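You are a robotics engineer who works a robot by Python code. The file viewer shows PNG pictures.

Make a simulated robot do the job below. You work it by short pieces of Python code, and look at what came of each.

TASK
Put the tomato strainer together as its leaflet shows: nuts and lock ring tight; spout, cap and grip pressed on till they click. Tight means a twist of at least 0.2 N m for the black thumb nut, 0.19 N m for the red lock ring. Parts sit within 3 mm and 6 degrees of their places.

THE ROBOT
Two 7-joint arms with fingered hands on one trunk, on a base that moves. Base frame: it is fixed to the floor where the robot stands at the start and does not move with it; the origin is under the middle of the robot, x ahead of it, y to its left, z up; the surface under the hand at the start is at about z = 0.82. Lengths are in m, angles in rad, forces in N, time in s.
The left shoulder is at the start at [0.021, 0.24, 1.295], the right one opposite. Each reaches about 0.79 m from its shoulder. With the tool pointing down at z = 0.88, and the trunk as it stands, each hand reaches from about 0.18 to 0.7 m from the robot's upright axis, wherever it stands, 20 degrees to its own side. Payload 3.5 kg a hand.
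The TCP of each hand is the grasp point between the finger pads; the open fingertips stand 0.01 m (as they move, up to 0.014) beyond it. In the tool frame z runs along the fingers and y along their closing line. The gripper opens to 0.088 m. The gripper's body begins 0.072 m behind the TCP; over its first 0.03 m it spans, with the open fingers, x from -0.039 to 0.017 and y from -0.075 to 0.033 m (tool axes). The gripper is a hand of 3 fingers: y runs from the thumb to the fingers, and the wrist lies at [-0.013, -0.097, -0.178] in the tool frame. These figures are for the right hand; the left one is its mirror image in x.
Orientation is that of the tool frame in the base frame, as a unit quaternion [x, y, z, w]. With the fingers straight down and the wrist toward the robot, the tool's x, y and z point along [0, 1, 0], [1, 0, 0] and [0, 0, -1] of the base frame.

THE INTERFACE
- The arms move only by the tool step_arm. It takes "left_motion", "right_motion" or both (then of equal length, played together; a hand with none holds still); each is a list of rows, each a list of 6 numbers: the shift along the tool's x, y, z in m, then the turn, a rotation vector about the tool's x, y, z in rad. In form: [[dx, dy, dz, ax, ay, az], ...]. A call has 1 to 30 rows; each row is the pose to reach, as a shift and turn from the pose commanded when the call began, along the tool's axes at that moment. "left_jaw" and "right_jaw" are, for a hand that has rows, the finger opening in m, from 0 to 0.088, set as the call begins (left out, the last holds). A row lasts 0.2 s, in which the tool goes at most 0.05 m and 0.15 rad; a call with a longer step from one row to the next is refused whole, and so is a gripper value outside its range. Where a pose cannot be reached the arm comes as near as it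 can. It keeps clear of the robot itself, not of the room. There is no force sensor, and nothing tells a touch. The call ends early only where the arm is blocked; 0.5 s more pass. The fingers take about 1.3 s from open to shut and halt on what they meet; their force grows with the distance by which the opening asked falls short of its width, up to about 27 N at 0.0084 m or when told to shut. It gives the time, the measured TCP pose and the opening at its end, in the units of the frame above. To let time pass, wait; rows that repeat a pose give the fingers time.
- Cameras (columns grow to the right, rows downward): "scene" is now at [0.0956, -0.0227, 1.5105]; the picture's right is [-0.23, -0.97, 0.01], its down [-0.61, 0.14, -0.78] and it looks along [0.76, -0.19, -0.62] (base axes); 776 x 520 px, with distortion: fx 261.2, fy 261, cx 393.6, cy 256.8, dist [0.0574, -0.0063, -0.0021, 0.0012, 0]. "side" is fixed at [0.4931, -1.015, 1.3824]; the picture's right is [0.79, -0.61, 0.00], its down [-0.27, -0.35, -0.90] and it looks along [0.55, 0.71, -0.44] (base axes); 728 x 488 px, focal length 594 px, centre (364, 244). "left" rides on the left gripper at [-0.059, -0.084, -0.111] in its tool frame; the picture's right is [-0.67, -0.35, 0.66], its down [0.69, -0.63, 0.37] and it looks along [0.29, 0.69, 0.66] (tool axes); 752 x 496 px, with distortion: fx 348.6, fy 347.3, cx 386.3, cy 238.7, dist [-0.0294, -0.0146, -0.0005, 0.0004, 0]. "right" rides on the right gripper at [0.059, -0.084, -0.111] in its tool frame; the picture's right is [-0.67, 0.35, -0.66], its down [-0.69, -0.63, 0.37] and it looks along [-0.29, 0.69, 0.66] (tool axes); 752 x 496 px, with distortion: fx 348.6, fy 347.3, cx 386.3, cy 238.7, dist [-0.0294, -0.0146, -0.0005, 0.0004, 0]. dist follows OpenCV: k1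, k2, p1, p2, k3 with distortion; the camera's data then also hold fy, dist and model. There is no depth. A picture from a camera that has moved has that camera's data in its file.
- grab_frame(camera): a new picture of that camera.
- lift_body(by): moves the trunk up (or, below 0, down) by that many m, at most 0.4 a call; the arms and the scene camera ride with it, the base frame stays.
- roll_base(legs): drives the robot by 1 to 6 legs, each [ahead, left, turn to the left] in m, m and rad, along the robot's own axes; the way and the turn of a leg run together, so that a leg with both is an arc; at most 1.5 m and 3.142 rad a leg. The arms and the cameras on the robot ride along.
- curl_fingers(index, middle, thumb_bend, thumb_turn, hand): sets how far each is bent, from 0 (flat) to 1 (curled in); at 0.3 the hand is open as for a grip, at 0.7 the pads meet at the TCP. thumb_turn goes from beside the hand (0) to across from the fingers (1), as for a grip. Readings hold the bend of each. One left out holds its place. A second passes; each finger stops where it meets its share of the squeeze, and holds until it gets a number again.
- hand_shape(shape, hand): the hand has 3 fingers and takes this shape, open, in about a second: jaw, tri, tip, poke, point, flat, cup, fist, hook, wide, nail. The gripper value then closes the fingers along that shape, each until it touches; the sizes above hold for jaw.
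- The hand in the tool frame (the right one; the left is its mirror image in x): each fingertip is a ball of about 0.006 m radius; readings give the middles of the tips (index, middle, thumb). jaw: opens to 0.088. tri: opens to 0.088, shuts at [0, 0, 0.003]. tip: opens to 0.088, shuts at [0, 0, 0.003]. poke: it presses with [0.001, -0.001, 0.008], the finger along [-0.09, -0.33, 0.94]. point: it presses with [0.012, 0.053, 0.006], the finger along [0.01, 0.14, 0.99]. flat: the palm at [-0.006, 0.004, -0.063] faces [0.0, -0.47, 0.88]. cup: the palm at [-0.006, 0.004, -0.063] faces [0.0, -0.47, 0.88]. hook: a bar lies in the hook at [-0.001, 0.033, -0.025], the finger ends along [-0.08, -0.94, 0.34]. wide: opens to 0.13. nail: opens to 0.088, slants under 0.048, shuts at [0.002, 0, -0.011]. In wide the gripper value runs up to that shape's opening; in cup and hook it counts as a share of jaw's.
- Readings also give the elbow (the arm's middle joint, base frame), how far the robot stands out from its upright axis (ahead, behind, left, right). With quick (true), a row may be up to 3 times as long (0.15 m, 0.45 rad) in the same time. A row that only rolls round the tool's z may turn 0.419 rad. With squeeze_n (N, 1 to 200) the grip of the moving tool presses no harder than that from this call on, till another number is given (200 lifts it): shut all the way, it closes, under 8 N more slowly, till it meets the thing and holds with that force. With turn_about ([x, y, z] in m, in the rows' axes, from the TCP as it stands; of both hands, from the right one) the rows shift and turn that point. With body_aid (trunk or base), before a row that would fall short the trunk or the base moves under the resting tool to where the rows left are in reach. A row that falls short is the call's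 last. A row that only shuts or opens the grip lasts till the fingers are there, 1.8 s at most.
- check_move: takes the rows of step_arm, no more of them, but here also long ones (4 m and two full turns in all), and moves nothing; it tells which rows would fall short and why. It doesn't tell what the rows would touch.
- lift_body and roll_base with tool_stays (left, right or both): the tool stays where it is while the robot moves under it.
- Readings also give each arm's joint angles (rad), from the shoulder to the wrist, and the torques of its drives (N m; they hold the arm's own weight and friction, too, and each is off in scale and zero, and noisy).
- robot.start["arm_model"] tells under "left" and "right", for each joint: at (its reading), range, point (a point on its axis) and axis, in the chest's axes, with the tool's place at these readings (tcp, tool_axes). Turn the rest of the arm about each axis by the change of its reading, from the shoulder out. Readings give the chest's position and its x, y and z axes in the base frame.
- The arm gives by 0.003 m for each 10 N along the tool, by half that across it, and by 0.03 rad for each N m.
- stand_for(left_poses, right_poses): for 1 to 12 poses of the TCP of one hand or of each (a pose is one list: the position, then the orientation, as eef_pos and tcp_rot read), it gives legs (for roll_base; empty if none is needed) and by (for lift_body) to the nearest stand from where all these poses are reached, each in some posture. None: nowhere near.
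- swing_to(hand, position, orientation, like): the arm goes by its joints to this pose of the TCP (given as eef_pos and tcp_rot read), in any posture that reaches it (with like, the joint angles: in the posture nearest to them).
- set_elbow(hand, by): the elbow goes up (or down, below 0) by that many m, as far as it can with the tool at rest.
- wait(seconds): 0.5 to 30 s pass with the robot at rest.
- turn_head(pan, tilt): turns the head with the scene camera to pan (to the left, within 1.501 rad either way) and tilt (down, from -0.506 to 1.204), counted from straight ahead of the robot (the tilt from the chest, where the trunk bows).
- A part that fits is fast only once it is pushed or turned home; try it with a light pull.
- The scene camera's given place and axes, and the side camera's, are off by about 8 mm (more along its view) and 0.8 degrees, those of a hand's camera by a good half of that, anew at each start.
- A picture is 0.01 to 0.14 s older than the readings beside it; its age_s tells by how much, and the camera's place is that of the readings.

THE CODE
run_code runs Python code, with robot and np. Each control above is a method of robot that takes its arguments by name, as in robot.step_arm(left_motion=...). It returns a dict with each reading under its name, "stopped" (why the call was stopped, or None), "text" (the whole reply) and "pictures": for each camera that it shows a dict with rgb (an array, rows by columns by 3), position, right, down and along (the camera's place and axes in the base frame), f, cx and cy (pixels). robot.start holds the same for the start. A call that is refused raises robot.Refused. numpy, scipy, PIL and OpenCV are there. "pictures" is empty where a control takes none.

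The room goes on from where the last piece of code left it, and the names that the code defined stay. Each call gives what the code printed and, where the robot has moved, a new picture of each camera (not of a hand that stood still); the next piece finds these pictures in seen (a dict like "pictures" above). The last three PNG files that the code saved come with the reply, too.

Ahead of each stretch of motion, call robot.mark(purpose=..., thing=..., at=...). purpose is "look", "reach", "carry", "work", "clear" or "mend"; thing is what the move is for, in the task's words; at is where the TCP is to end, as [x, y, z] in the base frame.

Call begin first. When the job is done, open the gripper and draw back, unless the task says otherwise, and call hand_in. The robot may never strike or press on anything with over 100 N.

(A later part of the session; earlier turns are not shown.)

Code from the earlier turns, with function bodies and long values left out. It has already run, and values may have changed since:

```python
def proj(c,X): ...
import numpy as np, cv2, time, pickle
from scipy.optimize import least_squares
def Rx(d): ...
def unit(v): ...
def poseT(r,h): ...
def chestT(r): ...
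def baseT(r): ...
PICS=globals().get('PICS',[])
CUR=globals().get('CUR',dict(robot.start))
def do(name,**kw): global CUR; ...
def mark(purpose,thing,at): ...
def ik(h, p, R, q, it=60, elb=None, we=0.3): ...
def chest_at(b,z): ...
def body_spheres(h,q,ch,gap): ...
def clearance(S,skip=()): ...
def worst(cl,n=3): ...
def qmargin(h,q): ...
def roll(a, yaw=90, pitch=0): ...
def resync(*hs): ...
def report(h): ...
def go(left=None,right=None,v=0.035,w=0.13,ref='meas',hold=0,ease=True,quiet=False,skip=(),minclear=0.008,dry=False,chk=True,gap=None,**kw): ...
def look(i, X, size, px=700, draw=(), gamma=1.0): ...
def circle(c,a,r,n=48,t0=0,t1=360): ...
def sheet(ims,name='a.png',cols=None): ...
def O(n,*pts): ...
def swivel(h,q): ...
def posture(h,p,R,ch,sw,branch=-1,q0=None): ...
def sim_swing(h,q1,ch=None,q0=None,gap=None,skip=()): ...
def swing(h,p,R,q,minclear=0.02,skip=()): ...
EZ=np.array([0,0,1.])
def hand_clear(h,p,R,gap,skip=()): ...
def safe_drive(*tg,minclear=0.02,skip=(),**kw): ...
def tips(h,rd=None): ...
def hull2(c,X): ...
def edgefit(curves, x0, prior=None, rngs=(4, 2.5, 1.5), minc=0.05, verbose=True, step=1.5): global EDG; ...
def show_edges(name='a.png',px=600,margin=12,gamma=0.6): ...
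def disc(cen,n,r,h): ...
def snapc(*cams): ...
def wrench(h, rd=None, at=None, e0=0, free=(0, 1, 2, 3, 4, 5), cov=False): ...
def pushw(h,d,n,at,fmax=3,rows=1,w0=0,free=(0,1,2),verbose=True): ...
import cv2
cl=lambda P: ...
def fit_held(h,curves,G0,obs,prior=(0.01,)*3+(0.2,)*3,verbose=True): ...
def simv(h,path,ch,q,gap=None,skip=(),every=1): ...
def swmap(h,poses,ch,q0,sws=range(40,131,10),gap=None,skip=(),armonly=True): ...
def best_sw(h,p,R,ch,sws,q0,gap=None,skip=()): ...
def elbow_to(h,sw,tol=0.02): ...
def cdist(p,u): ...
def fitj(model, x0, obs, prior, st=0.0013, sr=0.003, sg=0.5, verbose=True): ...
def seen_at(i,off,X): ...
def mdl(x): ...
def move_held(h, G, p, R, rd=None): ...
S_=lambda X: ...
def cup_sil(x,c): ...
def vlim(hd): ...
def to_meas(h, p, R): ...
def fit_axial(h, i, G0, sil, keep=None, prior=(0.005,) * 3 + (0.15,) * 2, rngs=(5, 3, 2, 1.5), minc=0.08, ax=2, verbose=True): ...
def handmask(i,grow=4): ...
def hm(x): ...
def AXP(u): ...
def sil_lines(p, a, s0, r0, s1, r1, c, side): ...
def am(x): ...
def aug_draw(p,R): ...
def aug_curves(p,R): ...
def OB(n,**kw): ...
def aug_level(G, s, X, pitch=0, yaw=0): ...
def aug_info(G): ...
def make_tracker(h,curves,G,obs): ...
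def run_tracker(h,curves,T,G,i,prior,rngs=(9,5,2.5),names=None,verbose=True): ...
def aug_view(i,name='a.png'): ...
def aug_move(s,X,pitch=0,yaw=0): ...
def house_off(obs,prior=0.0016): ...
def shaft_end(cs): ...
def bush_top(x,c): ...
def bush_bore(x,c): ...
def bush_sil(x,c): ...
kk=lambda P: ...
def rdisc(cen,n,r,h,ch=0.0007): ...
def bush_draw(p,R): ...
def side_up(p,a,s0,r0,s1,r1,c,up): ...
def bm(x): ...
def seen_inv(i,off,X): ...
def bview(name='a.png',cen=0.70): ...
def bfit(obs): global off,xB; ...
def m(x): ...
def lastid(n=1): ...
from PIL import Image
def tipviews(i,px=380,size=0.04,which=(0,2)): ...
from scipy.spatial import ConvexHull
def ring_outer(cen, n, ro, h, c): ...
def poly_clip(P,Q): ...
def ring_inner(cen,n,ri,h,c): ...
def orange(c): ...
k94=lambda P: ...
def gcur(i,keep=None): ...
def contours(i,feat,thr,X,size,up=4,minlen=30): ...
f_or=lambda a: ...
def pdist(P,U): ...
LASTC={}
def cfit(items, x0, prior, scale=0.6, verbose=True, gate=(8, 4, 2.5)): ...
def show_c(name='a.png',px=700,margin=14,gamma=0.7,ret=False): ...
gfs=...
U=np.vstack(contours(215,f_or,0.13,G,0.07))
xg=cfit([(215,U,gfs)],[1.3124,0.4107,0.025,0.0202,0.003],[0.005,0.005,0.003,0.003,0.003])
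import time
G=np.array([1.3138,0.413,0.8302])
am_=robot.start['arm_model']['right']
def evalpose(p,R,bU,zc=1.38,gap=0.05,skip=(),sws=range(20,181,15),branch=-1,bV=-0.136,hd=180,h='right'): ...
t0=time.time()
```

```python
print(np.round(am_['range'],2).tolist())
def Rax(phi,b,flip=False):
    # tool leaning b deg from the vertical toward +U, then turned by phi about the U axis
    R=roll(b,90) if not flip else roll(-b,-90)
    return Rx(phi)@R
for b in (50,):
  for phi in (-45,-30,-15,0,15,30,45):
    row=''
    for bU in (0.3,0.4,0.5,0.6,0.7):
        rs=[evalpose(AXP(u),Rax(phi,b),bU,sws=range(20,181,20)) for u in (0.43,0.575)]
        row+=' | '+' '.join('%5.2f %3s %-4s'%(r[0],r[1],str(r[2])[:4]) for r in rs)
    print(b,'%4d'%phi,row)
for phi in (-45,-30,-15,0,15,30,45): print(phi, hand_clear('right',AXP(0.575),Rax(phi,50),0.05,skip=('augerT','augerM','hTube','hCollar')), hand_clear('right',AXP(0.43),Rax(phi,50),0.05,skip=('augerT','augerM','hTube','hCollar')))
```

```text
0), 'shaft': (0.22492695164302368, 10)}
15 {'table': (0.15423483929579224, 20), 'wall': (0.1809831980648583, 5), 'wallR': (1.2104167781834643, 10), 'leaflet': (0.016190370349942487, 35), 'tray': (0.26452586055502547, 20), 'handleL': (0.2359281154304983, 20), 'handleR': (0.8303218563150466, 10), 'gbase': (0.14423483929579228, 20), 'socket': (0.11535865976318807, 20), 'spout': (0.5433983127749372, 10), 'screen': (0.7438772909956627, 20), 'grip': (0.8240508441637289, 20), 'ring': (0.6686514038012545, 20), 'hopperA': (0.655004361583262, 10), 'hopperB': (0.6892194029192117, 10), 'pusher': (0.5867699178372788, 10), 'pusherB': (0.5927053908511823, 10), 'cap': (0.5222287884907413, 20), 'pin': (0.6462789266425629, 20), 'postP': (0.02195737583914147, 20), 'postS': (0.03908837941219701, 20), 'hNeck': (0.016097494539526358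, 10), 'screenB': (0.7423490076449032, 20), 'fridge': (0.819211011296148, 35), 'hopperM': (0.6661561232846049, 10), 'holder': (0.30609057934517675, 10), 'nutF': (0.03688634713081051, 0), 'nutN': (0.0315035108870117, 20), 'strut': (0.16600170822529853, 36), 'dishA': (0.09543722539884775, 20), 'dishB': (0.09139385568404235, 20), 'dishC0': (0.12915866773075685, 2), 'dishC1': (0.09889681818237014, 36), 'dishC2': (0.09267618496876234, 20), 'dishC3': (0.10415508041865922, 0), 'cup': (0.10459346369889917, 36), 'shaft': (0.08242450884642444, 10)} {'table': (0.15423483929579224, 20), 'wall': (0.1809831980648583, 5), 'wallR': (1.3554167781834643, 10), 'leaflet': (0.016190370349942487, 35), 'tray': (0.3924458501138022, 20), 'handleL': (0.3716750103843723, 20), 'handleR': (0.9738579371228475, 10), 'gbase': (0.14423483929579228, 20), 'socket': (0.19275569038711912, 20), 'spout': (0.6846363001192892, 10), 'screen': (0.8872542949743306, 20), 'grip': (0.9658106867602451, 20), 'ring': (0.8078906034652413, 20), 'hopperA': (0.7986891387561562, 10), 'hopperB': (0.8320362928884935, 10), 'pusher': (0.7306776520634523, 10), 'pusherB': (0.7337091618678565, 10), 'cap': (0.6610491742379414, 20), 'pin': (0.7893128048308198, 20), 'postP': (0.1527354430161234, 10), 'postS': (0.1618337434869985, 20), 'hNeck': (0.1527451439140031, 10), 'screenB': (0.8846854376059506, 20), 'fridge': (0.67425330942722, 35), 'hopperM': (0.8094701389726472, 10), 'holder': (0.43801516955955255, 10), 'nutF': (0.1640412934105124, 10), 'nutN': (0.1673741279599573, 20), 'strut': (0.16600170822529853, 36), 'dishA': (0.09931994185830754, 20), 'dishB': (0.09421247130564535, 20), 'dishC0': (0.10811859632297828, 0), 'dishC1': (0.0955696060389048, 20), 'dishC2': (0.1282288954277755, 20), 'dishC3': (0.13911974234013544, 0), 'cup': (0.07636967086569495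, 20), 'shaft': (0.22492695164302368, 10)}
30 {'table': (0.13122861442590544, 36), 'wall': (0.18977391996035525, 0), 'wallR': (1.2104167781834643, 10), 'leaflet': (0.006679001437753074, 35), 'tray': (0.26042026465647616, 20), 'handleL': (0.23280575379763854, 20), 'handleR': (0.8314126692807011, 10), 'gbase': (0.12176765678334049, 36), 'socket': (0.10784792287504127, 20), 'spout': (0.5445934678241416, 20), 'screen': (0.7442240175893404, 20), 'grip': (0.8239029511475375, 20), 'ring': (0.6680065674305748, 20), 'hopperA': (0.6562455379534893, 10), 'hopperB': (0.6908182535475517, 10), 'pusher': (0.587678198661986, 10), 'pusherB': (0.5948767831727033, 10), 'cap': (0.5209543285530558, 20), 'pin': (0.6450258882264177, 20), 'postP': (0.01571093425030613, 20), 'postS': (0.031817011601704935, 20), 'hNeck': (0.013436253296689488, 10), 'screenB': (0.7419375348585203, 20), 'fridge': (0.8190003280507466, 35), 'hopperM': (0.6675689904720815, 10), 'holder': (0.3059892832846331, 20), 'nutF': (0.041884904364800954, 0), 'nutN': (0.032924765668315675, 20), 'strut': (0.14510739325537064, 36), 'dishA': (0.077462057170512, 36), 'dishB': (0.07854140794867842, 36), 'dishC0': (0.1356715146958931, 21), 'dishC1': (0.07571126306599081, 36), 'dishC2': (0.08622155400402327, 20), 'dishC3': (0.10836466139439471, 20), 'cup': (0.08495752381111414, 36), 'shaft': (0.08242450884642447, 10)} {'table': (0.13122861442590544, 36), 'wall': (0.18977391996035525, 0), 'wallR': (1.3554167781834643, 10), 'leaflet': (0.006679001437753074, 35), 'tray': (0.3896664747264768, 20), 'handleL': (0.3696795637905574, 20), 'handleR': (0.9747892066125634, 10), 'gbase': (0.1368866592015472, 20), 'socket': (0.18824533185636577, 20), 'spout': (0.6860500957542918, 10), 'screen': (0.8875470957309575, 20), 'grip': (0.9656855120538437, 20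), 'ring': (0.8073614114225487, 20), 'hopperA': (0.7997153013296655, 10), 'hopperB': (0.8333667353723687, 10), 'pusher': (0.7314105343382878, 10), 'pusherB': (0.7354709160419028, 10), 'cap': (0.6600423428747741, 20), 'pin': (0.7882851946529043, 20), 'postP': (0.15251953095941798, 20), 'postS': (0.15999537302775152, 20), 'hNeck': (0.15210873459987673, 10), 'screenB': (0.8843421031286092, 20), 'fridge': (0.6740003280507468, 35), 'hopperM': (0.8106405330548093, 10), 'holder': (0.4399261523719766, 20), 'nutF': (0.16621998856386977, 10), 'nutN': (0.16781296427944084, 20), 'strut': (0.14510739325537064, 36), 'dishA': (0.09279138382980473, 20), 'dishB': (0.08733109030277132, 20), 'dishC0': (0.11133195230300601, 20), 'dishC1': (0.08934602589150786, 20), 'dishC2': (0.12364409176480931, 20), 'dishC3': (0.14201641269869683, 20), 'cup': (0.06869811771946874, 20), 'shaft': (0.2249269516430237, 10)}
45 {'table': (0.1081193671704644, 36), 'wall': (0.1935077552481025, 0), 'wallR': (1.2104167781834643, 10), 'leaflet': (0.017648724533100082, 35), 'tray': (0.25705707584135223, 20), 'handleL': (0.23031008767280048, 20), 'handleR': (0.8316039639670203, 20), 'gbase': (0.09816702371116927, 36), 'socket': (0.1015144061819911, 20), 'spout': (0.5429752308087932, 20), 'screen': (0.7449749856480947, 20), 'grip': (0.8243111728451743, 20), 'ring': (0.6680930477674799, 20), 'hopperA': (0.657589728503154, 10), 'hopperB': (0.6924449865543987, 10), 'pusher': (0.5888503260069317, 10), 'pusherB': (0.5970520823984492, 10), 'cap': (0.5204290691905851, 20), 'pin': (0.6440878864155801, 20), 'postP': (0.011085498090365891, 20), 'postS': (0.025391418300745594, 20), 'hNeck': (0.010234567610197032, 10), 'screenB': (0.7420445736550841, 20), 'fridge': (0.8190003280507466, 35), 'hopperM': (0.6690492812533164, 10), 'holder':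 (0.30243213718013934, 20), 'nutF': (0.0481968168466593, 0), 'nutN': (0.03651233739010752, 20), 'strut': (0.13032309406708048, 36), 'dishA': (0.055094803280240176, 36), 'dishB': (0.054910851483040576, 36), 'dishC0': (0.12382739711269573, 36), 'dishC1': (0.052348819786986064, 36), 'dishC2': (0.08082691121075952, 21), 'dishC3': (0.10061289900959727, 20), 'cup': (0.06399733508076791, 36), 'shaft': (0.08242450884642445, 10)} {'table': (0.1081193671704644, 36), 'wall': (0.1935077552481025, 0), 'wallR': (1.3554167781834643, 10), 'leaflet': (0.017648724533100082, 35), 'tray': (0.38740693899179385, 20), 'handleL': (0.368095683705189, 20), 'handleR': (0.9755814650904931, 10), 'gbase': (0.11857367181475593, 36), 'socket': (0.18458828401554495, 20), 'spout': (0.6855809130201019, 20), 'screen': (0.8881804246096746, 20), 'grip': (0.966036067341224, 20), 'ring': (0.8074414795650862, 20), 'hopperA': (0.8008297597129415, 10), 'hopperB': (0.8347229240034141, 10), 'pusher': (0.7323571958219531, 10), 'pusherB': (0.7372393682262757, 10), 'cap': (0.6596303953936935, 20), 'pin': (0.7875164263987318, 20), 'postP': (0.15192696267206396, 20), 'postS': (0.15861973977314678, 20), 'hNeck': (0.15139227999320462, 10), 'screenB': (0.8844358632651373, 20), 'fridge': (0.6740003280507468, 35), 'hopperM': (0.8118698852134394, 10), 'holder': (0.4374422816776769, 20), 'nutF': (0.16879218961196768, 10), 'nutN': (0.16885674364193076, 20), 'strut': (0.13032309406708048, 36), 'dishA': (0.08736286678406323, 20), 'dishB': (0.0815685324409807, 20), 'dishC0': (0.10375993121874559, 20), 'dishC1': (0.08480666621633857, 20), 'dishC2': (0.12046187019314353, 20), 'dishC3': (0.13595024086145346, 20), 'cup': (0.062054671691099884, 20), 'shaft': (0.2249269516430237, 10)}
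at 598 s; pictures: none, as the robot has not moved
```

```python
print(np.round(am_['range'],2).tolist())
for b in (50,):
  for phi in (-60,-45,-30,-15,0,15):
    row=''
    for bU in (0.3,0.4,0.5,0.6,0.7):
        rs=[evalpose(AXP(u),Rax(phi,b),bU,sws=range(20,181,20)) for u in (0.43,0.575)]
        row+=' | '+' '.join('%5.2f %3s %-4s'%(r[0],r[1],str(r[2])[:4]) for r in rs)
    print(b,'%4d'%phi,row, worst(hand_clear('right',AXP(0.575),Rax(phi,50),0.05,skip=('augerT','augerM','hTube','hCollar')),2))
```

```text
[[-1.15, 2.97], [-0.4, 2.57], [-2.57, 2.57], [0.03, 2.51], [-2.86, 2.86], [-2.86, 2.86], [-3.0, 3.0]]
50  -60  |  0.59 -180 j5    0.33  69 leaf |  0.60 141 j1    0.54 -180 j1   |  0.70 120 j5    0.67 159 j5   |  0.45 120 str   0.74 120 j1   | -9.00 None None  0.63  99 str  postP/finger 6 hNeck/thumb 15
50  -45  |  0.75 -180 j2    0.19  81 j1   |  0.81 159 j2    0.26  81 j1   |  0.89 120 j1    0.49 159 j1   |  0.73 120 str   0.89 141 auge |  0.10 138 str   0.83 120 j5   postP/finger 11 hNeck/thumb 17
50  -30  |  0.65 -180 j4    0.15  81 j1   |  0.71 159 j4    0.22  81 j1   |  0.87 141 j4    0.41 159 j1   |  0.91 120 str   0.80 141 j4   |  0.43 141 str   0.90 141 auge postP/finger 15 hNeck/finger 19
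50  -15  |  0.55 -180 j4    0.13  81 j1   |  0.60 159 j4    0.20  81 j1   |  0.76 141 j4    0.53 159 j1   |  0.74 141 leaf  0.69 141 j4   |  0.58 120 str   0.75 141 leaf hNeck/finger 18 postP/finger 20
50    0  |  0.33 -180 j7    0.02  93 j1   |  0.45 141 j7    0.32 -180 j1   |  0.46 141 leaf  0.41 159 j7   |  0.44 141 leaf  0.44 141 j7   |  0.39 141 leaf  0.45 141 leaf hNeck/finger 18 postP/finger 27
50   15  |  0.13 141 leaf  0.02 -174 j1   |  0.06  99 j6    0.13 159 j1   |  0.10 159 j7    0.12 120 leaf |  0.14 141 leaf  0.03 159 j7   |  0.10 120 leaf  0.14 159 leaf hNeck/finger 16 leaflet/wrist 16
at 598 s; pictures: none, as the robot has not moved
```

```python
pg=np.array([G[0],G[1],0.8262+0.013])
for a in (-40,):
  for yaw in (-40,-20,0,20,60,80,90,100,110,120,135,150):
    R=roll(a,yaw); row=''
    for bU in (1.15,1.25,1.35,1.42):
        r=evalpose(pg,R,bU,sws=range(20,141,20),gap=0.062,skip=('tray','table'))
        row+=' | %5.2f %3s %-5s'%(r[0],r[1],str(r[2])[:5])
    print(a,'%4d'%yaw,row, worst(hand_clear('right',pg,R,0.062,skip=('tray','table')),3))
```

```text
-40  -40  |  0.58  60 scree |  0.69 141 pin   |  0.63 141 str   |  0.38 141 str   pin/thumb 24 screenB/finger 27 screen/finger 35
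-40  -20  |  0.44 141 j1    |  0.64 141 scree |  0.64 141 scree |  0.63 141 scree screenB/finger 23 screen/finger 29 pin/thumb 30
-40    0  |  0.29 141 j1    |  0.31 141 scree |  0.33 141 scree |  0.33 141 scree screenB/finger 21 screen/finger 26 pin/thumb 40
-40   20  |  0.11  81 scree |  0.08  39 j2    |  0.04  21 scree |  0.03 141 scree screen/wrist -3 screenB/palm 13 handleR/finger 31
-40   60  | -0.01 120 scree |  0.01  99 scree |  0.03  81 scree |  0.03  60 scree screen/wrist -23 screenB/palm 14 handleR/finger 24
-40   80  |  0.08 141 j1    |  0.15 120 j1    |  0.26 141 scree |  0.28  81 scree screen/cam 0 handleR/palm 21 hopperM/finger 29
-40   90  |  0.12 141 j1    |  0.16 120 j1    |  0.32  93 j1    |  0.41  81 scree screen/cam 2 handleR/palm 16 hopperM/finger 22
-40  100  |  0.19  39 scree |  0.27  39 scree |  0.27 141 j1    |  0.43  60 j2    screen/cam 11 handleR/palm 15 hopperM/finger 17
-40  110  |  0.14  57 str   |  0.44  60 j2    |  0.42  60 j2    |  0.48  60 j2    hopperM/finger 14 handleR/palm 15 hopperA/finger 20
-40  120  | -9.00 None None  |  0.47  60 handl |  0.49  60 handl |  0.51  60 handl hopperM/finger 13 handleR/palm 15 hopperA/finger 16
-40  135  | -9.00 None None  |  0.25  39 str   |  0.51  81 j1    |  0.54  81 handl hopperM/finger 7 hopperA/finger 10 handleR/palm 15
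-40  150  | -9.00 None None  | -9.00 None None  |  0.33  21 str   |  0.43  21 str   hopperM/finger -1 hopperA/finger 3 handleR/palm 16
at 598 s; pictures: none, as the robot has not moved
```

```python
for a,yaw,bU in ((-38,-25,1.35),(-38,-25,1.42),(-38,112,1.35),(-38,112,1.42),(-38,118,1.42)):
    R=roll(a,yaw); ch=chest_at(np.array([bU,-0.136,180]),1.38)
    for sw in (50,70,90,110,130):
        q,e=posture('right',pg,R,ch,sw,-1); m=qmargin('right',q)
        print(a,yaw,bU,sw,'e %.3f'%e,q.round(2),'j%d %.2f'%(m.argmin()+1,m.min()),worst(clearance(body_spheres('right',q,ch,0.062),('tray','table')),3))
for bU in (0.62,0.68):
  ch=chest_at(np.array([bU,-0.136,180]),1.38)
  for phi in (-20,):
    for u in (0.43,0.575):
      for sw in (90,110,130):
        q,e=posture('right',AXP(u),Rax(phi,52),ch,sw,-1); m=qmargin('right',q)
        print(bU,phi,u,sw,'e %.3f'%e,q.round(2),'j%d %.2f'%(m.argmin()+1,m.min()),worst(clearance(body_spheres('right',q,ch,0.05)[39:],()),3))
```

```text
-38 -25 1.35 50 e 0.000 [-0.27  0.39  0.24  1.25  0.83 -2.39 -1.99] j6 0.47 screenB/finger 26 pin/thumb 29 screen/finger 33
-38 -25 1.35 70 e 0.000 [-0.29  0.6  -0.05  1.25  1.15 -2.35 -1.8 ] j6 0.52 screenB/finger 26 pin/thumb 29 screen/finger 33
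-38 -25 1.35 90 e 0.000 [-0.24  0.8  -0.37  1.25  1.38 -2.19 -1.7 ] j6 0.67 screenB/finger 26 pin/thumb 29 screen/finger 33
-38 -25 1.35 110 e 0.000 [-0.13  0.97 -0.72  1.26  1.56 -1.97 -1.67] j6 0.90 screenB/finger 26 pin/thumb 29 screen/finger 33
-38 -25 1.35 130 e 0.000 [ 0.07  1.09 -1.14  1.27  1.7  -1.71 -1.68] j6 1.15 screenB/finger 26 pin/thumb 29 screen/finger 33
-38 -25 1.42 50 e 0.000 [-0.07  0.49  0.07  1.05  0.99 -2.41 -1.87] j6 0.45 screenB/finger 26 pin/thumb 29 screen/finger 33
-38 -25 1.42 70 e 0.000 [-0.06  0.66 -0.24  1.06  1.29 -2.33 -1.74] j6 0.53 screenB/finger 26 pin/thumb 29 screen/finger 33
-38 -25 1.42 90 e 0.000 [ 0.02  0.82 -0.58  1.06  1.52 -2.16 -1.7 ] j6 0.70 screenB/finger 26 pin/thumb 29 screen/finger 33
-38 -25 1.42 110 e 0.000 [ 0.15  0.95 -0.96  1.07  1.7  -1.94 -1.71] j6 0.92 screenB/finger 26 pin/thumb 29 screen/finger 33
-38 -25 1.42 130 e 0.000 [ 0.34  1.02 -1.37  1.07  1.87 -1.71 -1.75] j5 0.99 screenB/finger 26 pin/thumb 29 screen/finger 33
-38 112 1.35 50 e 0.000 [-0.48 -0.03  1.18  1.31  1.69 -1.01 -0.34] j2 0.38 hopperM/finger 14 handleR/palm 18 hopperA/finger 19
-38 112 1.35 70 e 0.000 [-0.66  0.09  0.85  1.3   1.88 -0.75 -0.41] j2 0.49 hopperM/finger 14 handleR/palm 18 hopperA/finger 19
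-38 112 1.35 90 e 0.000 [-0.88  0.55  0.11  1.29 -2.84 -0.33 -1.55] j5 0.02 hopperM/finger 14 handleR/palm 18 hopperA/finger 19
-38 112 1.35 110 e 0.000 [-0.88  0.55  0.11  1.29 -2.84 -0.33 -1.55] j5 0.02 hopperM/finger 14 handleR/palm 18 hopperA/finger 19
-38 112 1.35 130 e 0.000 [-0.88  0.67 -0.06  1.29 -2.3  -0.4  -1.91] j1 0.27 hopperM/finger 14 handleR/palm 18 hopperA/finger 19
-38 112 1.42 50 e 0.000 [-0.48  0.02  0.95  1.37  1.55 -0.77 -0.21] j2 0.42 hopperM/finger 14 handleR/palm 18 hopperA/finger 19
-38 112 1.42 70 e 0.000 [-0.63  0.18  0.63  1.36  1.71 -0.5  -0.24] j1 0.52 hopperM/finger 14 handleR/palm 18 hopperA/finger 19
-38 112 1.42 90 e 0.000 [-0.77  0.55  0.11  1.35 -2.84 -0.13 -1.67] j5 0.02 hopperM/finger 14 handleR/palm 18 hopperA/finger 19
-38 112 1.42 110 e 0.000 [-0.77  0.6   0.05  1.35 -2.42 -0.16 -2.02] j1 0.38 hopperM/finger 14 handleR/palm 18 hopperA/finger 19
-38 112 1.42 130 e 0.000 [-0.75  0.82 -0.24  1.35 -1.61 -0.4  -2.44] j1 0.40 hopperM/finger 14 handleR/palm 18 hopperA/finger 19
-38 118 1.42 50 e 0.000 [-0.47  0.07  0.96  1.31  1.64 -0.88 -0.28] j2 0.47 hopperM/finger 14 hopperA/finger 17 handleR/palm 17
-38 118 1.42 70 e 0.000 [-0.62  0.22  0.65  1.31  1.83 -0.62 -0.35] j1 0.53 hopperM/finger 14 hopperA/finger 17 handleR/palm 17
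-38 118 1.42 90 e 0.000 [-0.72  0.41  0.36  1.3   2.21 -0.37 -0.59] j1 0.44 hopperM/finger 14 hopperA/finger 17 handleR/palm 17
-38 118 1.42 110 e 0.000 [-0.76  0.65  0.02  1.3  -2.84 -0.24 -1.58] j5 0.02 hopperM/finger 14 hopperA/finger 17 handleR/palm 17
-38 118 1.42 130 e 0.000 [-0.74  0.83 -0.24  1.3  -1.99 -0.38 -2.13] j1 0.41 hopperM/finger 14 hopperA/finger 17 handleR/palm 17
0.62 -20 0.43 90 e 0.000 [ 0.13  1.14 -0.49  1.33  1.74 -2.48  2.09] j6 0.38 leaflet/finger 106 augerT/finger 146 hNeck/finger 157
0.62 -20 0.43 110 e 0.000 [ 0.33  1.3  -0.93  1.34  1.83 -2.17  2.02] j6 0.69 leaflet/finger 109 augerT/finger 156 augerM/finger 181
0.62 -20 0.43 130 e 0.000 [ 0.67  1.37 -1.49  1.35  1.92 -1.87  1.94] j5 0.94 leaflet/finger 111 augerT/finger 162 augerM/finger 195
0.62 -20 0.575 90 e 0.000 [-0.51  1.05  0.03  1.72  1.57 -2.51  2.06] j6 0.35 leaflet/finger 105 hNeck/finger 106 augerM/finger 106
0.62 -20 0.575 110 e 0.000 [-0.47  1.31 -0.24  1.73  1.62 -2.18  2.05] j6 0.68 leaflet/finger 110 augerM/finger 111 augerT/finger 112
0.62 -20 0.575 130 e 0.000 [-0.23  1.55 -0.7   1.74  1.67 -1.85  2.03] j4 0.77 leaflet/finger 114 augerT/finger 117 augerM/finger 117
0.68 -20 0.43 90 e 0.000 [ 0.4   1.07 -0.7   1.06  1.71 -2.4   1.97] j6 0.47 leaflet/finger 104 augerT/finger 148 hNeck/finger 166
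0.68 -20 0.43 110 e 0.000 [ 0.58  1.17 -1.12  1.07  1.86 -2.15  1.92] j6 0.71 leaflet/finger 106 augerT/finger 156 augerM/finger 180
0.68 -20 0.43 130 e 0.000 [ 0.82  1.21 -1.6   1.07  2.   -1.9   1.84] j5 0.86 leaflet/finger 108 augerT/finger 161 augerM/finger 192
0.68 -20 0.575 90 e 0.000 [-0.26  1.13 -0.17  1.59  1.68 -2.53  2.13] j6 0.34 hNeck/finger 105 leaflet/finger 106 augerM/finger 106
0.68 -20 0.575 110 e 0.000 [-0.13  1.36 -0.53  1.6   1.73 -2.18  2.07] j6 0.68 leaflet/finger 110 augerM/finger 111 augerT/finger 112
0.68 -20 0.575 130 e 0.000 [ 0.25  1.53 -1.13  1.62  1.78 -1.85  2.01] j4 0.90 leaflet/finger 113 augerM/finger 117 augerT/finger 117
at 598 s; pictures: none, as the robot has not moved
```

```python
resync('right')
p,R=poseT(CUR,'right')
mark('clear','bushing',p+[0.085,0,0.05])
go(right=[(p+[0.045,0,0.001],R),(p+[0.085,0,0.05],R)],v=0.022,ref='cmd',right_jaw=0.035,skip=('shaft','hTube','augerM','augerT'))
Rg=roll(-38,114)
ch0=chestT(CUR); ppre=np.array([G[0]-0.27,G[1],1.03])
for sw in (45,55,65):
    q,e=posture('right',ppre,Rg,ch0,sw,-1); print(sw,q.round(2)); 
    print(sim_swing('right',q,gap=0.088))
```

```text
right n 6 err 0.0000 margin j2 0.60 | q [-0.17  0.2   0.57  1.48  0.21  0.14  1.56] elb [1.171 0.18  1.089] | postP/finger 50 hNeck/finger 50 postS/finger 61 nutF/finger 66
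right t 599.5 [0.7684 0.4457 1.0396] dp [-0.9  0.2 -0.9] dr [-0.  0. -0.] gap 0.0357 elb [1.17  0.177 1.085] q [-0.17  0.19  0.58  1.48  0.16  0.14  1.6 ] chz 1.380
45 [-0.62 -0.01  1.1   2.06  1.44 -1.25  0.55]
swing right shaft/finger 75 hTube/finger 100 hNeck/finger 129 wall/finger 130 mid [0.9159 0.4791 0.9978]
0.07499940519376615
55 [-0.74  0.07  0.96  2.06  1.42 -1.08  0.57]
swing right shaft/finger 75 hTube/finger 100 hNeck/finger 129 wall/finger 133 mid [0.9202 0.4762 0.9985]
0.07499940519376615
65 [-0.85  0.16  0.84  2.05  1.39 -0.91  0.61]
swing right shaft/finger 75 hTube/finger 100 hNeck/finger 129 wall/finger 135 mid [0.9234 0.4749 1.0021]
0.07499940519376615
at 599 s; pictures: scene, right, side
```

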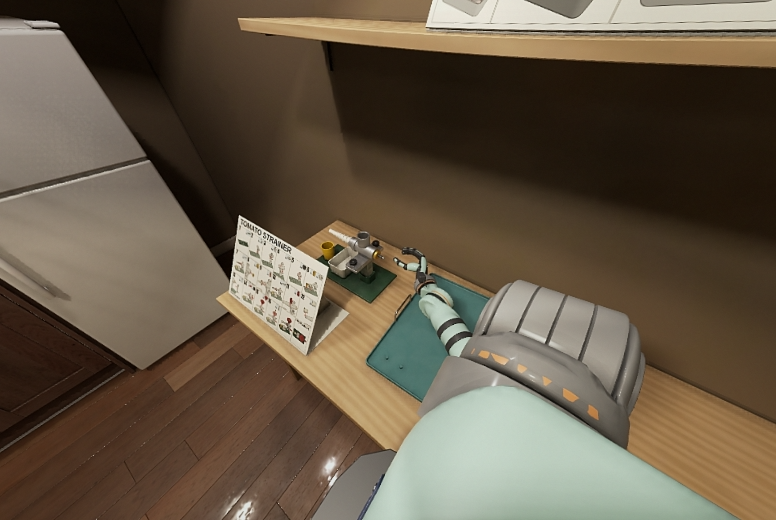

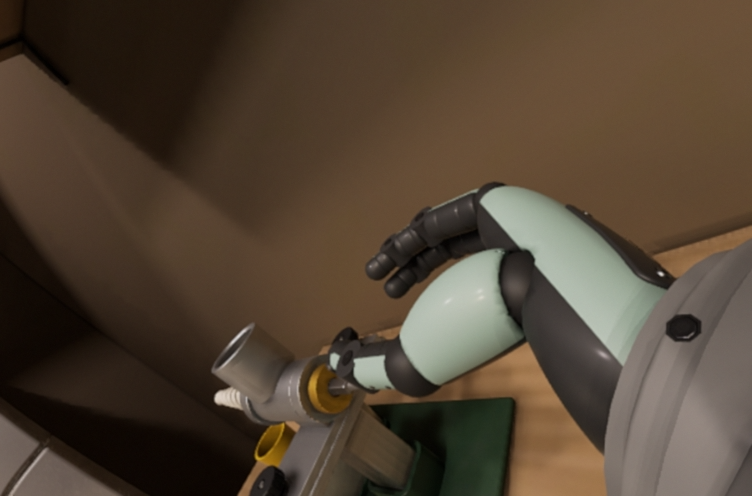

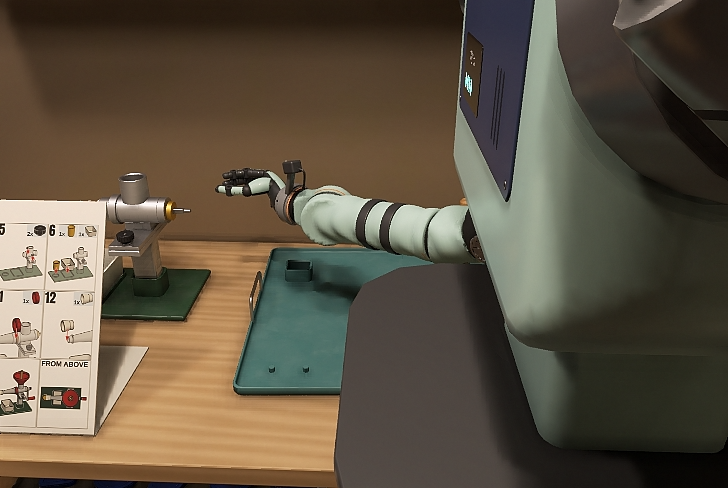

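```python
mark('reach','gasket',pg)
do('hand_shape',shape='tip',hand='right')
print(CUR['right_fingertips'],CUR['right_bend'],CUR['right_finger_gap'])
q,e=posture('right',ppre,Rg,chestT(CUR),58,-1)
swing('right',ppre,Rg,q)
safe_drive([1.415,-0.136,180])
report('right'); print(baseT(CUR))
snapc('right','scene','side'); print(lastid(3))
```

```text
[[-0.0003, 0.0478, 0.0017], [-0.0081, -0.0032, -0.0363], [-0.0002, -0.0487, 0.0015]] [0.31, 0.9, 0.34, 0.98] 0.0813
swing right shaft/finger 73 hTube/finger 99 hNeck/finger 128 handleL/thumb 134 mid [0.9215 0.4757 0.9989]
right t 602.2 [1.0442 0.4125 1.0303] dp [ 0.4 -0.5  0.3] dr [ 4. -4.  0.] gap 0.0824 elb [1.362 0.142 1.171] q [-0.82  0.12  0.89  2.07  1.4  -0.97  0.6 ] chz 1.379
drive left wallR/upper 374 table/thumb 630 leaflet/finger 640
drive right screen/thumb 90 pusher/finger 91 hopperA/finger 95
base margin 0.006
base [  1.4315  -0.135  180.4903]
right t 604.8 [1.3248 0.4125 1.0315] dp [0. 0. 0.] dr [0. 0. 0.] gap 0.0824 elb [1.638 0.141 1.171] q [-0.82  0.13  0.88  2.06  1.41 -0.97  0.6 ] chz 1.378
[  1.4315  -0.135  180.4903]
pics [('right', 263), ('scene', 264), ('side', 265)]
[263, 264, 265]
at 605 s; pictures: scene, right, left, side
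```

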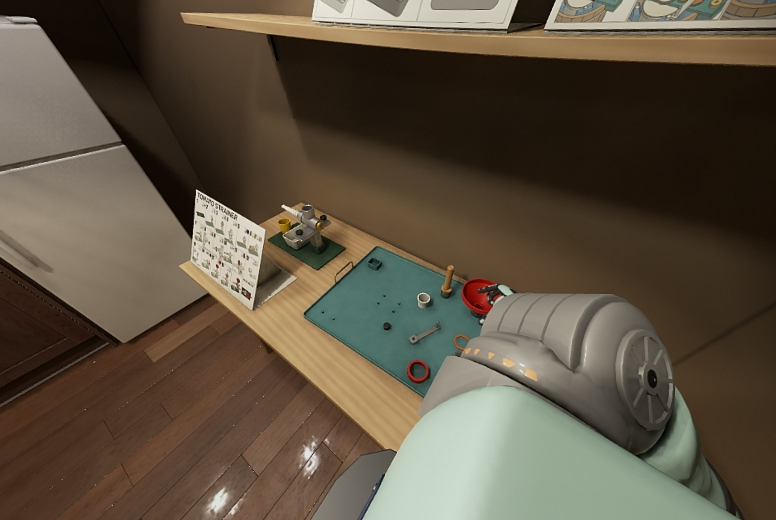

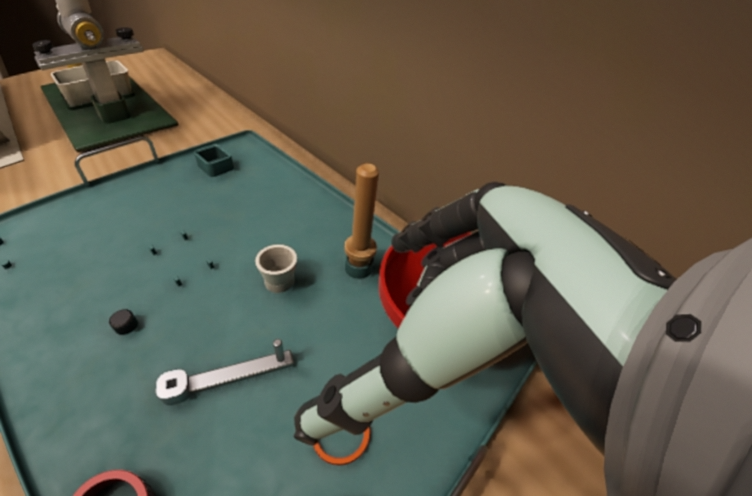

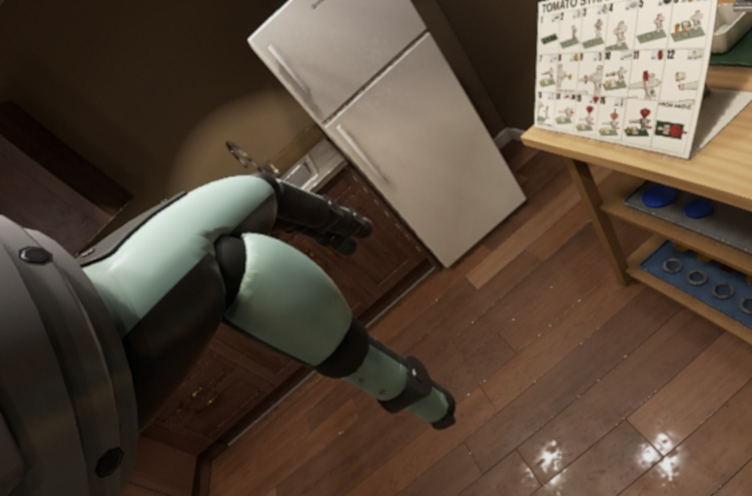

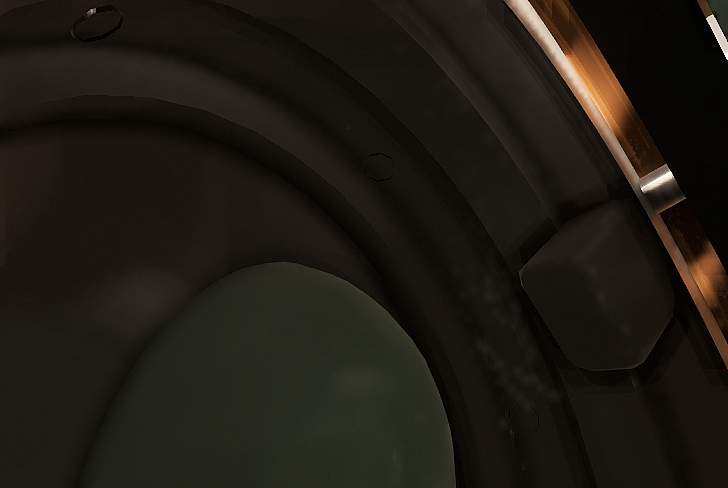

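```python
U=np.vstack(contours(263,f_or,0.13,G,0.07))
gfs2=[lambda x,c:ring_outer([x[0],x[1],0.8302],EZ,0.0254,0.0043,c),lambda x,c:ring_inner([x[0],x[1],0.8302],EZ,0.0204,0.0043,c)]
x=cfit([(263,U,gfs2)],G[:2],[0.005,0.005],gate=(4,2,1.2)); show_c('a.png',600)
Gm=np.array([x[0],x[1],0.8302])
p,R=poseT(CUR,'right')
p1=np.array([Gm[0],Gm[1],0.868])
go(right=[(p1,Rg)],v=0.03,dry=True,gap=0.064)
for z in (1.0,0.96,0.92,0.88,0.84): print(z,worst(hand_clear('right',np.array([Gm[0],Gm[1],z]),Rg,0.064,skip=('tray','table')),3))
```

```text
cfit [1.3141 0.4135] sd [0.1  0.09] n 207 med 0.23
right n 7 err 0.0000 margin j1 0.35 | q [-0.57  0.07  0.82  1.51  1.53 -0.73 -0.05] elb [1.577 0.137 1.118] | hopperA/finger 1 hopperM/finger 9 tray/finger 27 hopperB/finger 29
Traceback (most recent call last):
  File "code289", line 7, in <module>
    go(right=[(p1,Rg)],v=0.03,dry=True,gap=0.064)
    ~~^^^^^^^^^^^^^^^^^^^^^^^^^^^^^^^^^^^^^^^^^^^
Unsafe: right hopperA/finger 1 hopperM/finger 9 tray/finger 27
at 605 s; pictures: a.png
```

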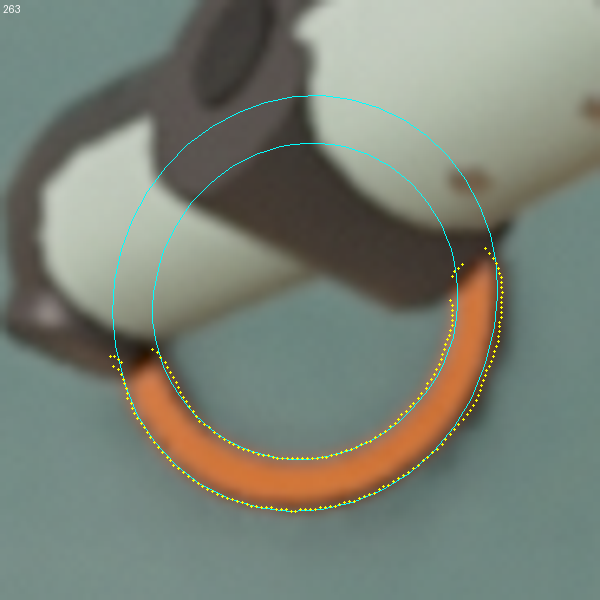

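```python
best_path=[]
for z in (0.99,0.96,0.93,0.91,0.89,0.87,0.855,0.84):
    res=[]
    for du in np.arange(-0.05,0.051,0.01):
        for dv in np.arange(-0.03,0.011,0.005):
            cl_=hand_clear('right',np.array([Gm[0]+du,Gm[1]+dv,z]),Rg,0.064,skip=('tray','table'))
            res.append((min(v[0] for v in cl_.values())-0.08*np.hypot(du,dv),du,dv,worst(cl_,3)))
    res.sort(key=lambda r:-r[0]); print(z,[('%.3f %.3f'%(r[1],r[2]),r[3]) for r in res[:2]], '| centre',worst(hand_clear('right',np.array([Gm[0],Gm[1],z]),Rg,0.064,skip=('tray','table')),2))
Hc=np.array([1.306,0.545,0.929])
sheet([look(263,Hc,0.2,px=600,draw=[circle(Hc,EZ,0.068)]),look(264,Hc,0.25,px=600,draw=[circle(Hc,EZ,0.068)]),look(87,Hc,0.2,px=600,draw=[circle(Hc,EZ,0.068)])],'a.png')
```

```text
0.99 [('-0.050 -0.020', 'screen/thumb 69 hopperA/finger 71 hopperM/finger 90'), ('-0.050 -0.015', 'hopperA/finger 68 screen/thumb 72 hopperM/finger 87')] | centre hopperA/finger 52 screen/thumb 68
0.96 [('-0.050 -0.025', 'hopperA/finger 53 screen/thumb 55 hopperM/finger 72'), ('0.050 -0.020', 'hopperA/finger 53 screen/thumb 55 hopperM/finger 69')] | centre hopperA/finger 27 hopperM/finger 47
0.93 [('0.050 -0.025', 'hopperA/finger 49 screen/thumb 51 handleR/thumb 55'), ('0.050 -0.030', 'screen/thumb 47 hopperA/finger 53 handleR/thumb 56')] | centre hopperA/finger 11 hopperM/finger 28
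0.91 [('0.040 -0.030', 'screen/thumb 41 screenB/thumb 42 hopperA/finger 45'), ('0.040 -0.025', 'hopperA/finger 40 screen/thumb 45 screenB/thumb 46')] | centre hopperA/finger 2 hopperM/finger 18
0.89 [('0.030 -0.025', 'screenB/thumb 34 hopperA/finger 35 handleR/thumb 40'), ('0.040 -0.030', 'handleR/thumb 33 screenB/thumb 34 screen/thumb 41')] | centre hopperA/finger -0 hopperM/finger 9
0.87 [('0.020 -0.025', 'screenB/thumb 30 hopperA/finger 32 handleR/thumb 33'), ('0.010 -0.025', 'screenB/thumb 28 hopperA/finger 30 hopperM/finger 36')] | centre hopperA/finger 4 hopperM/finger 9
0.855 [('0.010 -0.020', 'hopperA/finger 28 handleR/thumb 30 hopperM/finger 31'), ('0.010 -0.025', 'screenB/thumb 28 screen/cam 29 handleR/thumb 30')] | centre hopperM/finger 9 hopperA/finger 10
0.84 [('0.000 -0.010', 'handleR/palm 18 screen/cam 21 hopperM/finger 23'), ('0.000 -0.005', 'hopperM/finger 18 handleR/palm 18 hopperA/finger 21')] | centre hopperM/finger 13 hopperA/finger 18
at 605 s; pictures: a.png
```

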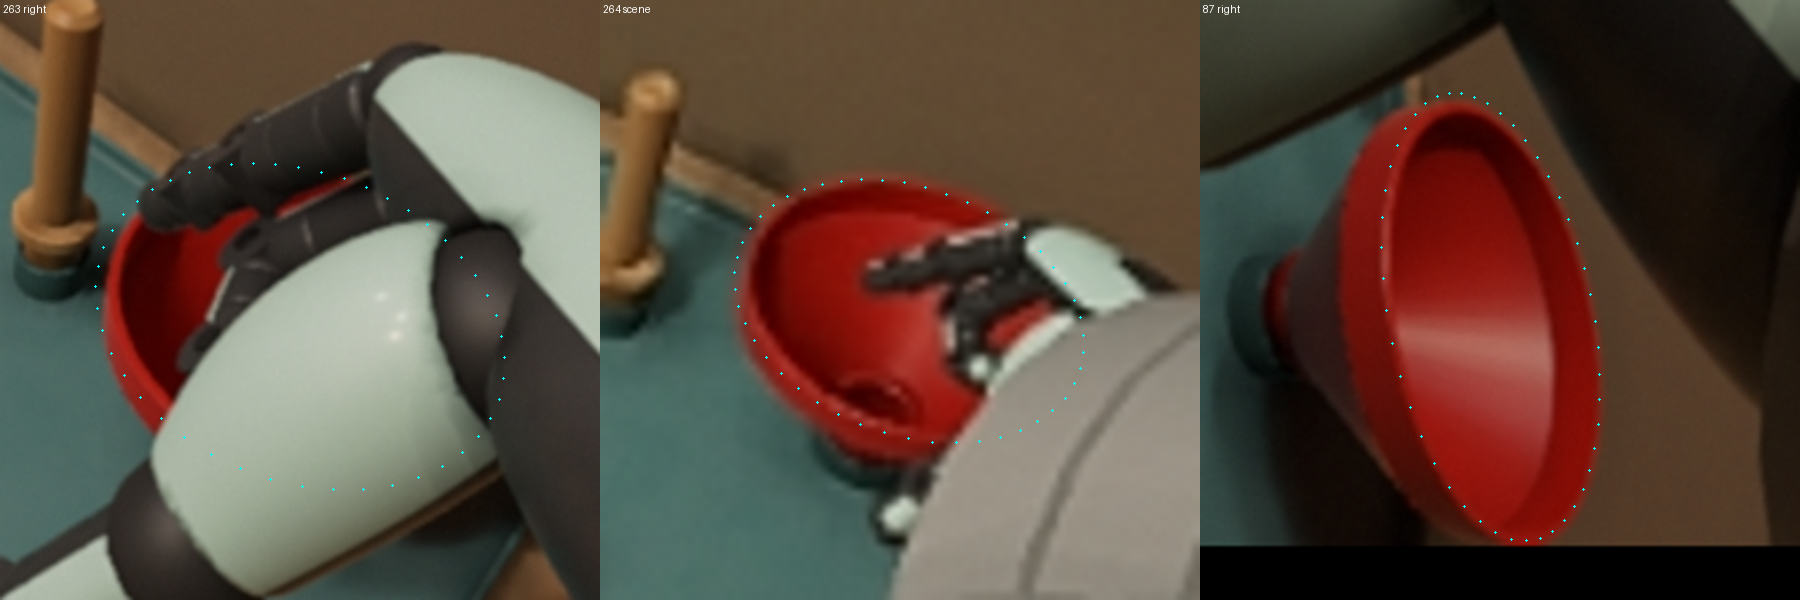

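```python
P=lambda du,dv,z:np.array([Gm[0]+du,Gm[1]+dv,z])
go(right=[(P(0.022,-0.02,0.94),Rg),(P(0.016,-0.02,0.885),Rg),(P(0.008,-0.015,0.863),Rg),(P(0.002,-0.006,0.853),Rg)],v=0.025,right_jaw=0.063,gap=0.066)
print(CUR['right_fingertips'],CUR['right_bend'],tips('right'))
snapc('right'); i=lastid()
U=np.vstack(contours(i,f_or,0.13,Gm,0.07))
x=cfit([(i,U,gfs2)],Gm[:2],[0.005,0.005],gate=(6,3,1.5)); show_c('a.png',800,margin=40)
```

```text
right n 9 err 0.0000 margin j1 0.34 | q [-0.55  0.06  0.83  1.45  1.57 -0.71 -0.14] elb [1.572 0.134 1.114] | tray/finger 12 hopperM/finger 15 hopperA/finger 16 table/finger 19
right t 607.0 [1.3135 0.4056 0.8544] dp [-2.6 -1.8  1.4] dr [-1.  3. -4.] gap 0.0619 elb [1.602 0.166 1.142] q [-0.68  0.2   0.57  1.46  1.69 -0.47 -0.16] chz 1.379
[[0.0007, 0.0381, 0.0021], [-0.0081, -0.0031, -0.0399], [0.0, -0.0394, 0.0016]] [0.41, 0.93, 0.41, 1.0] [[1.2964 0.4397 0.8532]
 [1.3431 0.4153 0.8808]
 [1.3285 0.3692 0.8531]]
pics [('right', 266)]
cfit [1.3136 0.4132] sd [0.06 0.04] n 362 med 0.34
at 607 s; pictures: scene, right, side, a.png
```

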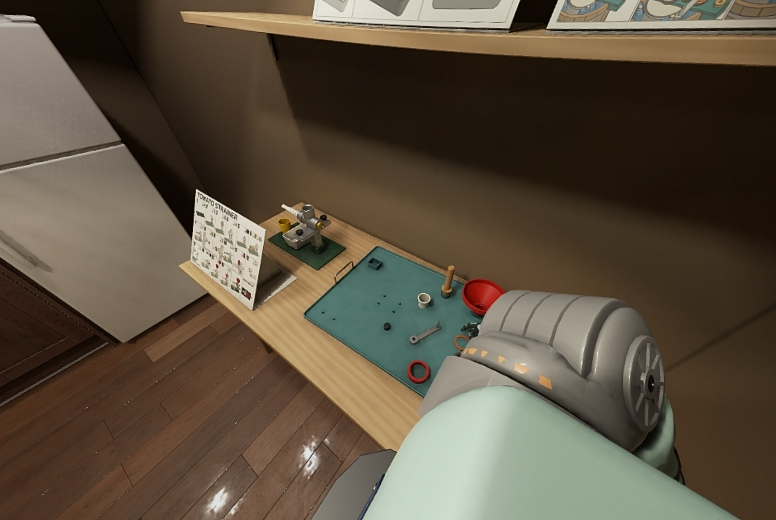

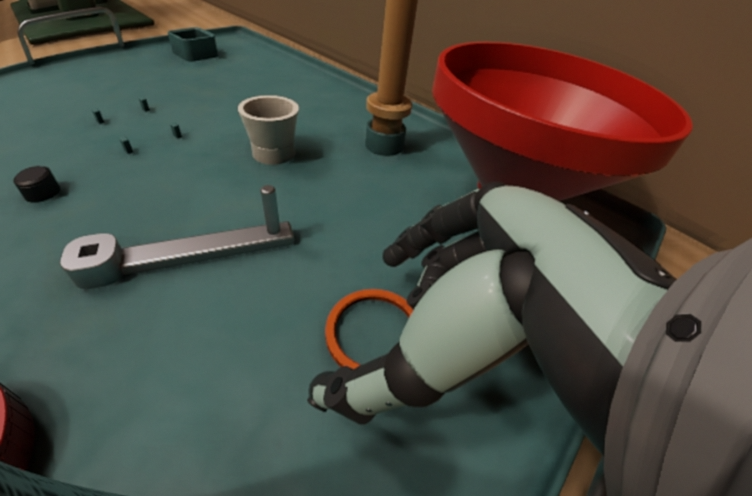

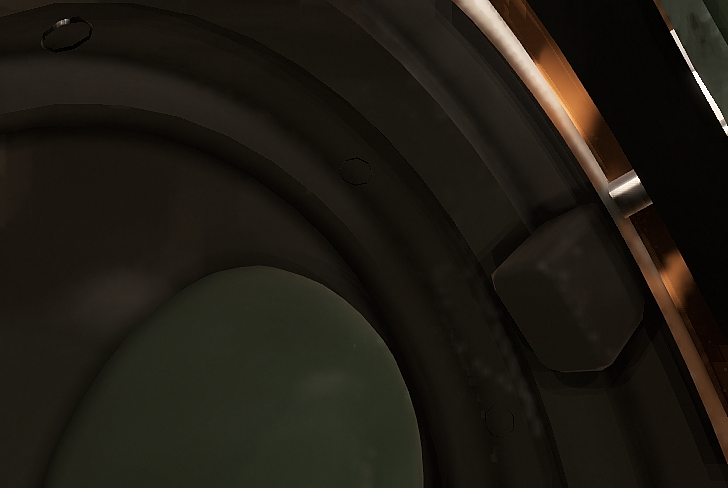

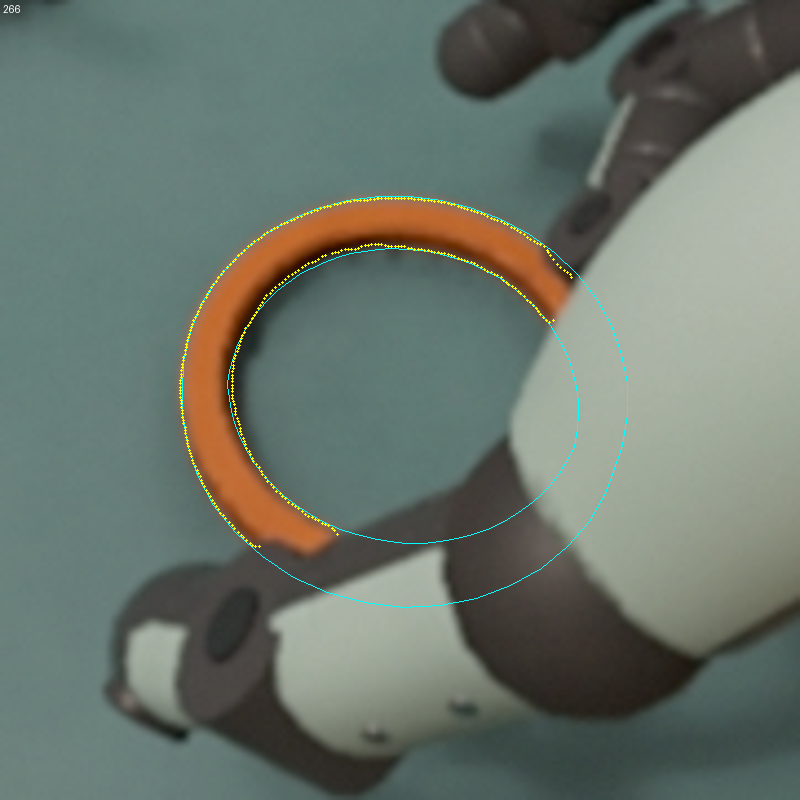

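```python
Gm=np.array([1.3136,0.4132,0.8302])
fw=unit(Rg[:,2]*[1,1,0])
pt=Gm-0.005*fw+0.0006*Rg[:,1]
w0=wrench('right',free=(0,1,2))[:3]; print(w0.round(1))
pc,Rc=to_meas('right',np.array([pt[0],pt[1],0.8455]),Rg)
go(right=[(pc+[0,-0.001,0.003],Rc),(pc,Rc),(pc-[0,0,0.0045],Rc)],v=0.006,ref='cmd',right_jaw=0.049,gap=0.055,skip=('tray','table'))
print(wrench('right',free=(0,1,2))[:3].round(1),tips('right'),CUR['right_fingertips'])
w0=wrench('right',free=(0,1,2))[:3]
pushw('right',[0,0,-0.0052],4,None,fmax=1.8,w0=w0)
report('right'); print(tips('right'))
snapc('right'); i=lastid()
U=np.vstack(contours(i,f_or,0.13,Gm,0.07))
x=cfit([(i,U,gfs2)],Gm[:2],[0.005,0.005],gate=(6,3,1.5)); show_c('a.png',800,margin=40)
```

```text
[0.4 0.2 0.6]
right n 5 err 0.0000 margin j1 0.48 | q [-0.63  0.2   0.63  1.35  1.8  -0.53 -0.3 ] elb [1.588 0.172 1.134] | hopperM/finger 11 hopperA/finger 13 handleR/palm 17 hopperB/finger 29
right t 609.1 [1.3154 0.4175 0.84  ] dp [-5.1  0.  -0.7] dr [ 2. -3.  1.] gap 0.0481 elb [1.588 0.171 1.135] q [-0.62  0.21  0.62  1.36  1.78 -0.52 -0.28] chz 1.379
[0.  0.6 0. ] [[1.3022 0.4446 0.8382]
 [1.3434 0.4272 0.8662]
 [1.3273 0.3895 0.8386]] [[-0.0004, 0.0301, 0.002], [-0.0073, -0.0027, -0.0388], [-0.0003, -0.0304, 0.0015]]
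0 moved [0. 0. 0.] F [ 0.5 -0.7  0.7] gap 0.0481
1 moved [ 0.5 -0.3 -1.6] F [ 0.5 -0.7  1. ] gap 0.0481
2 moved [ 2.7 -0.4 -2.2] F [ 0.1 -0.3 -0.4] gap 0.0481
3 moved [ 2.4 -1.6 -5. ] F [ 0.5 -0.2 -1.6] gap 0.0481
right t 611.2 [1.3178 0.4159 0.835 ] dp [-2.7 -1.6 -0.5] dr [ 2. -3.  1.] gap 0.0481 elb [1.581 0.173 1.133] q [-0.61  0.2   0.63  1.33  1.81 -0.53 -0.32] chz 1.380
[[1.3046 0.4429 0.8332]
 [1.3458 0.4255 0.8612]
 [1.3286 0.387  0.8331]]
pics [('right', 267)]
cfit [1.3121 0.413 ] sd [0.05 0.04] n 484 med 0.52
at 611 s; pictures: scene, right, side, a.png
```

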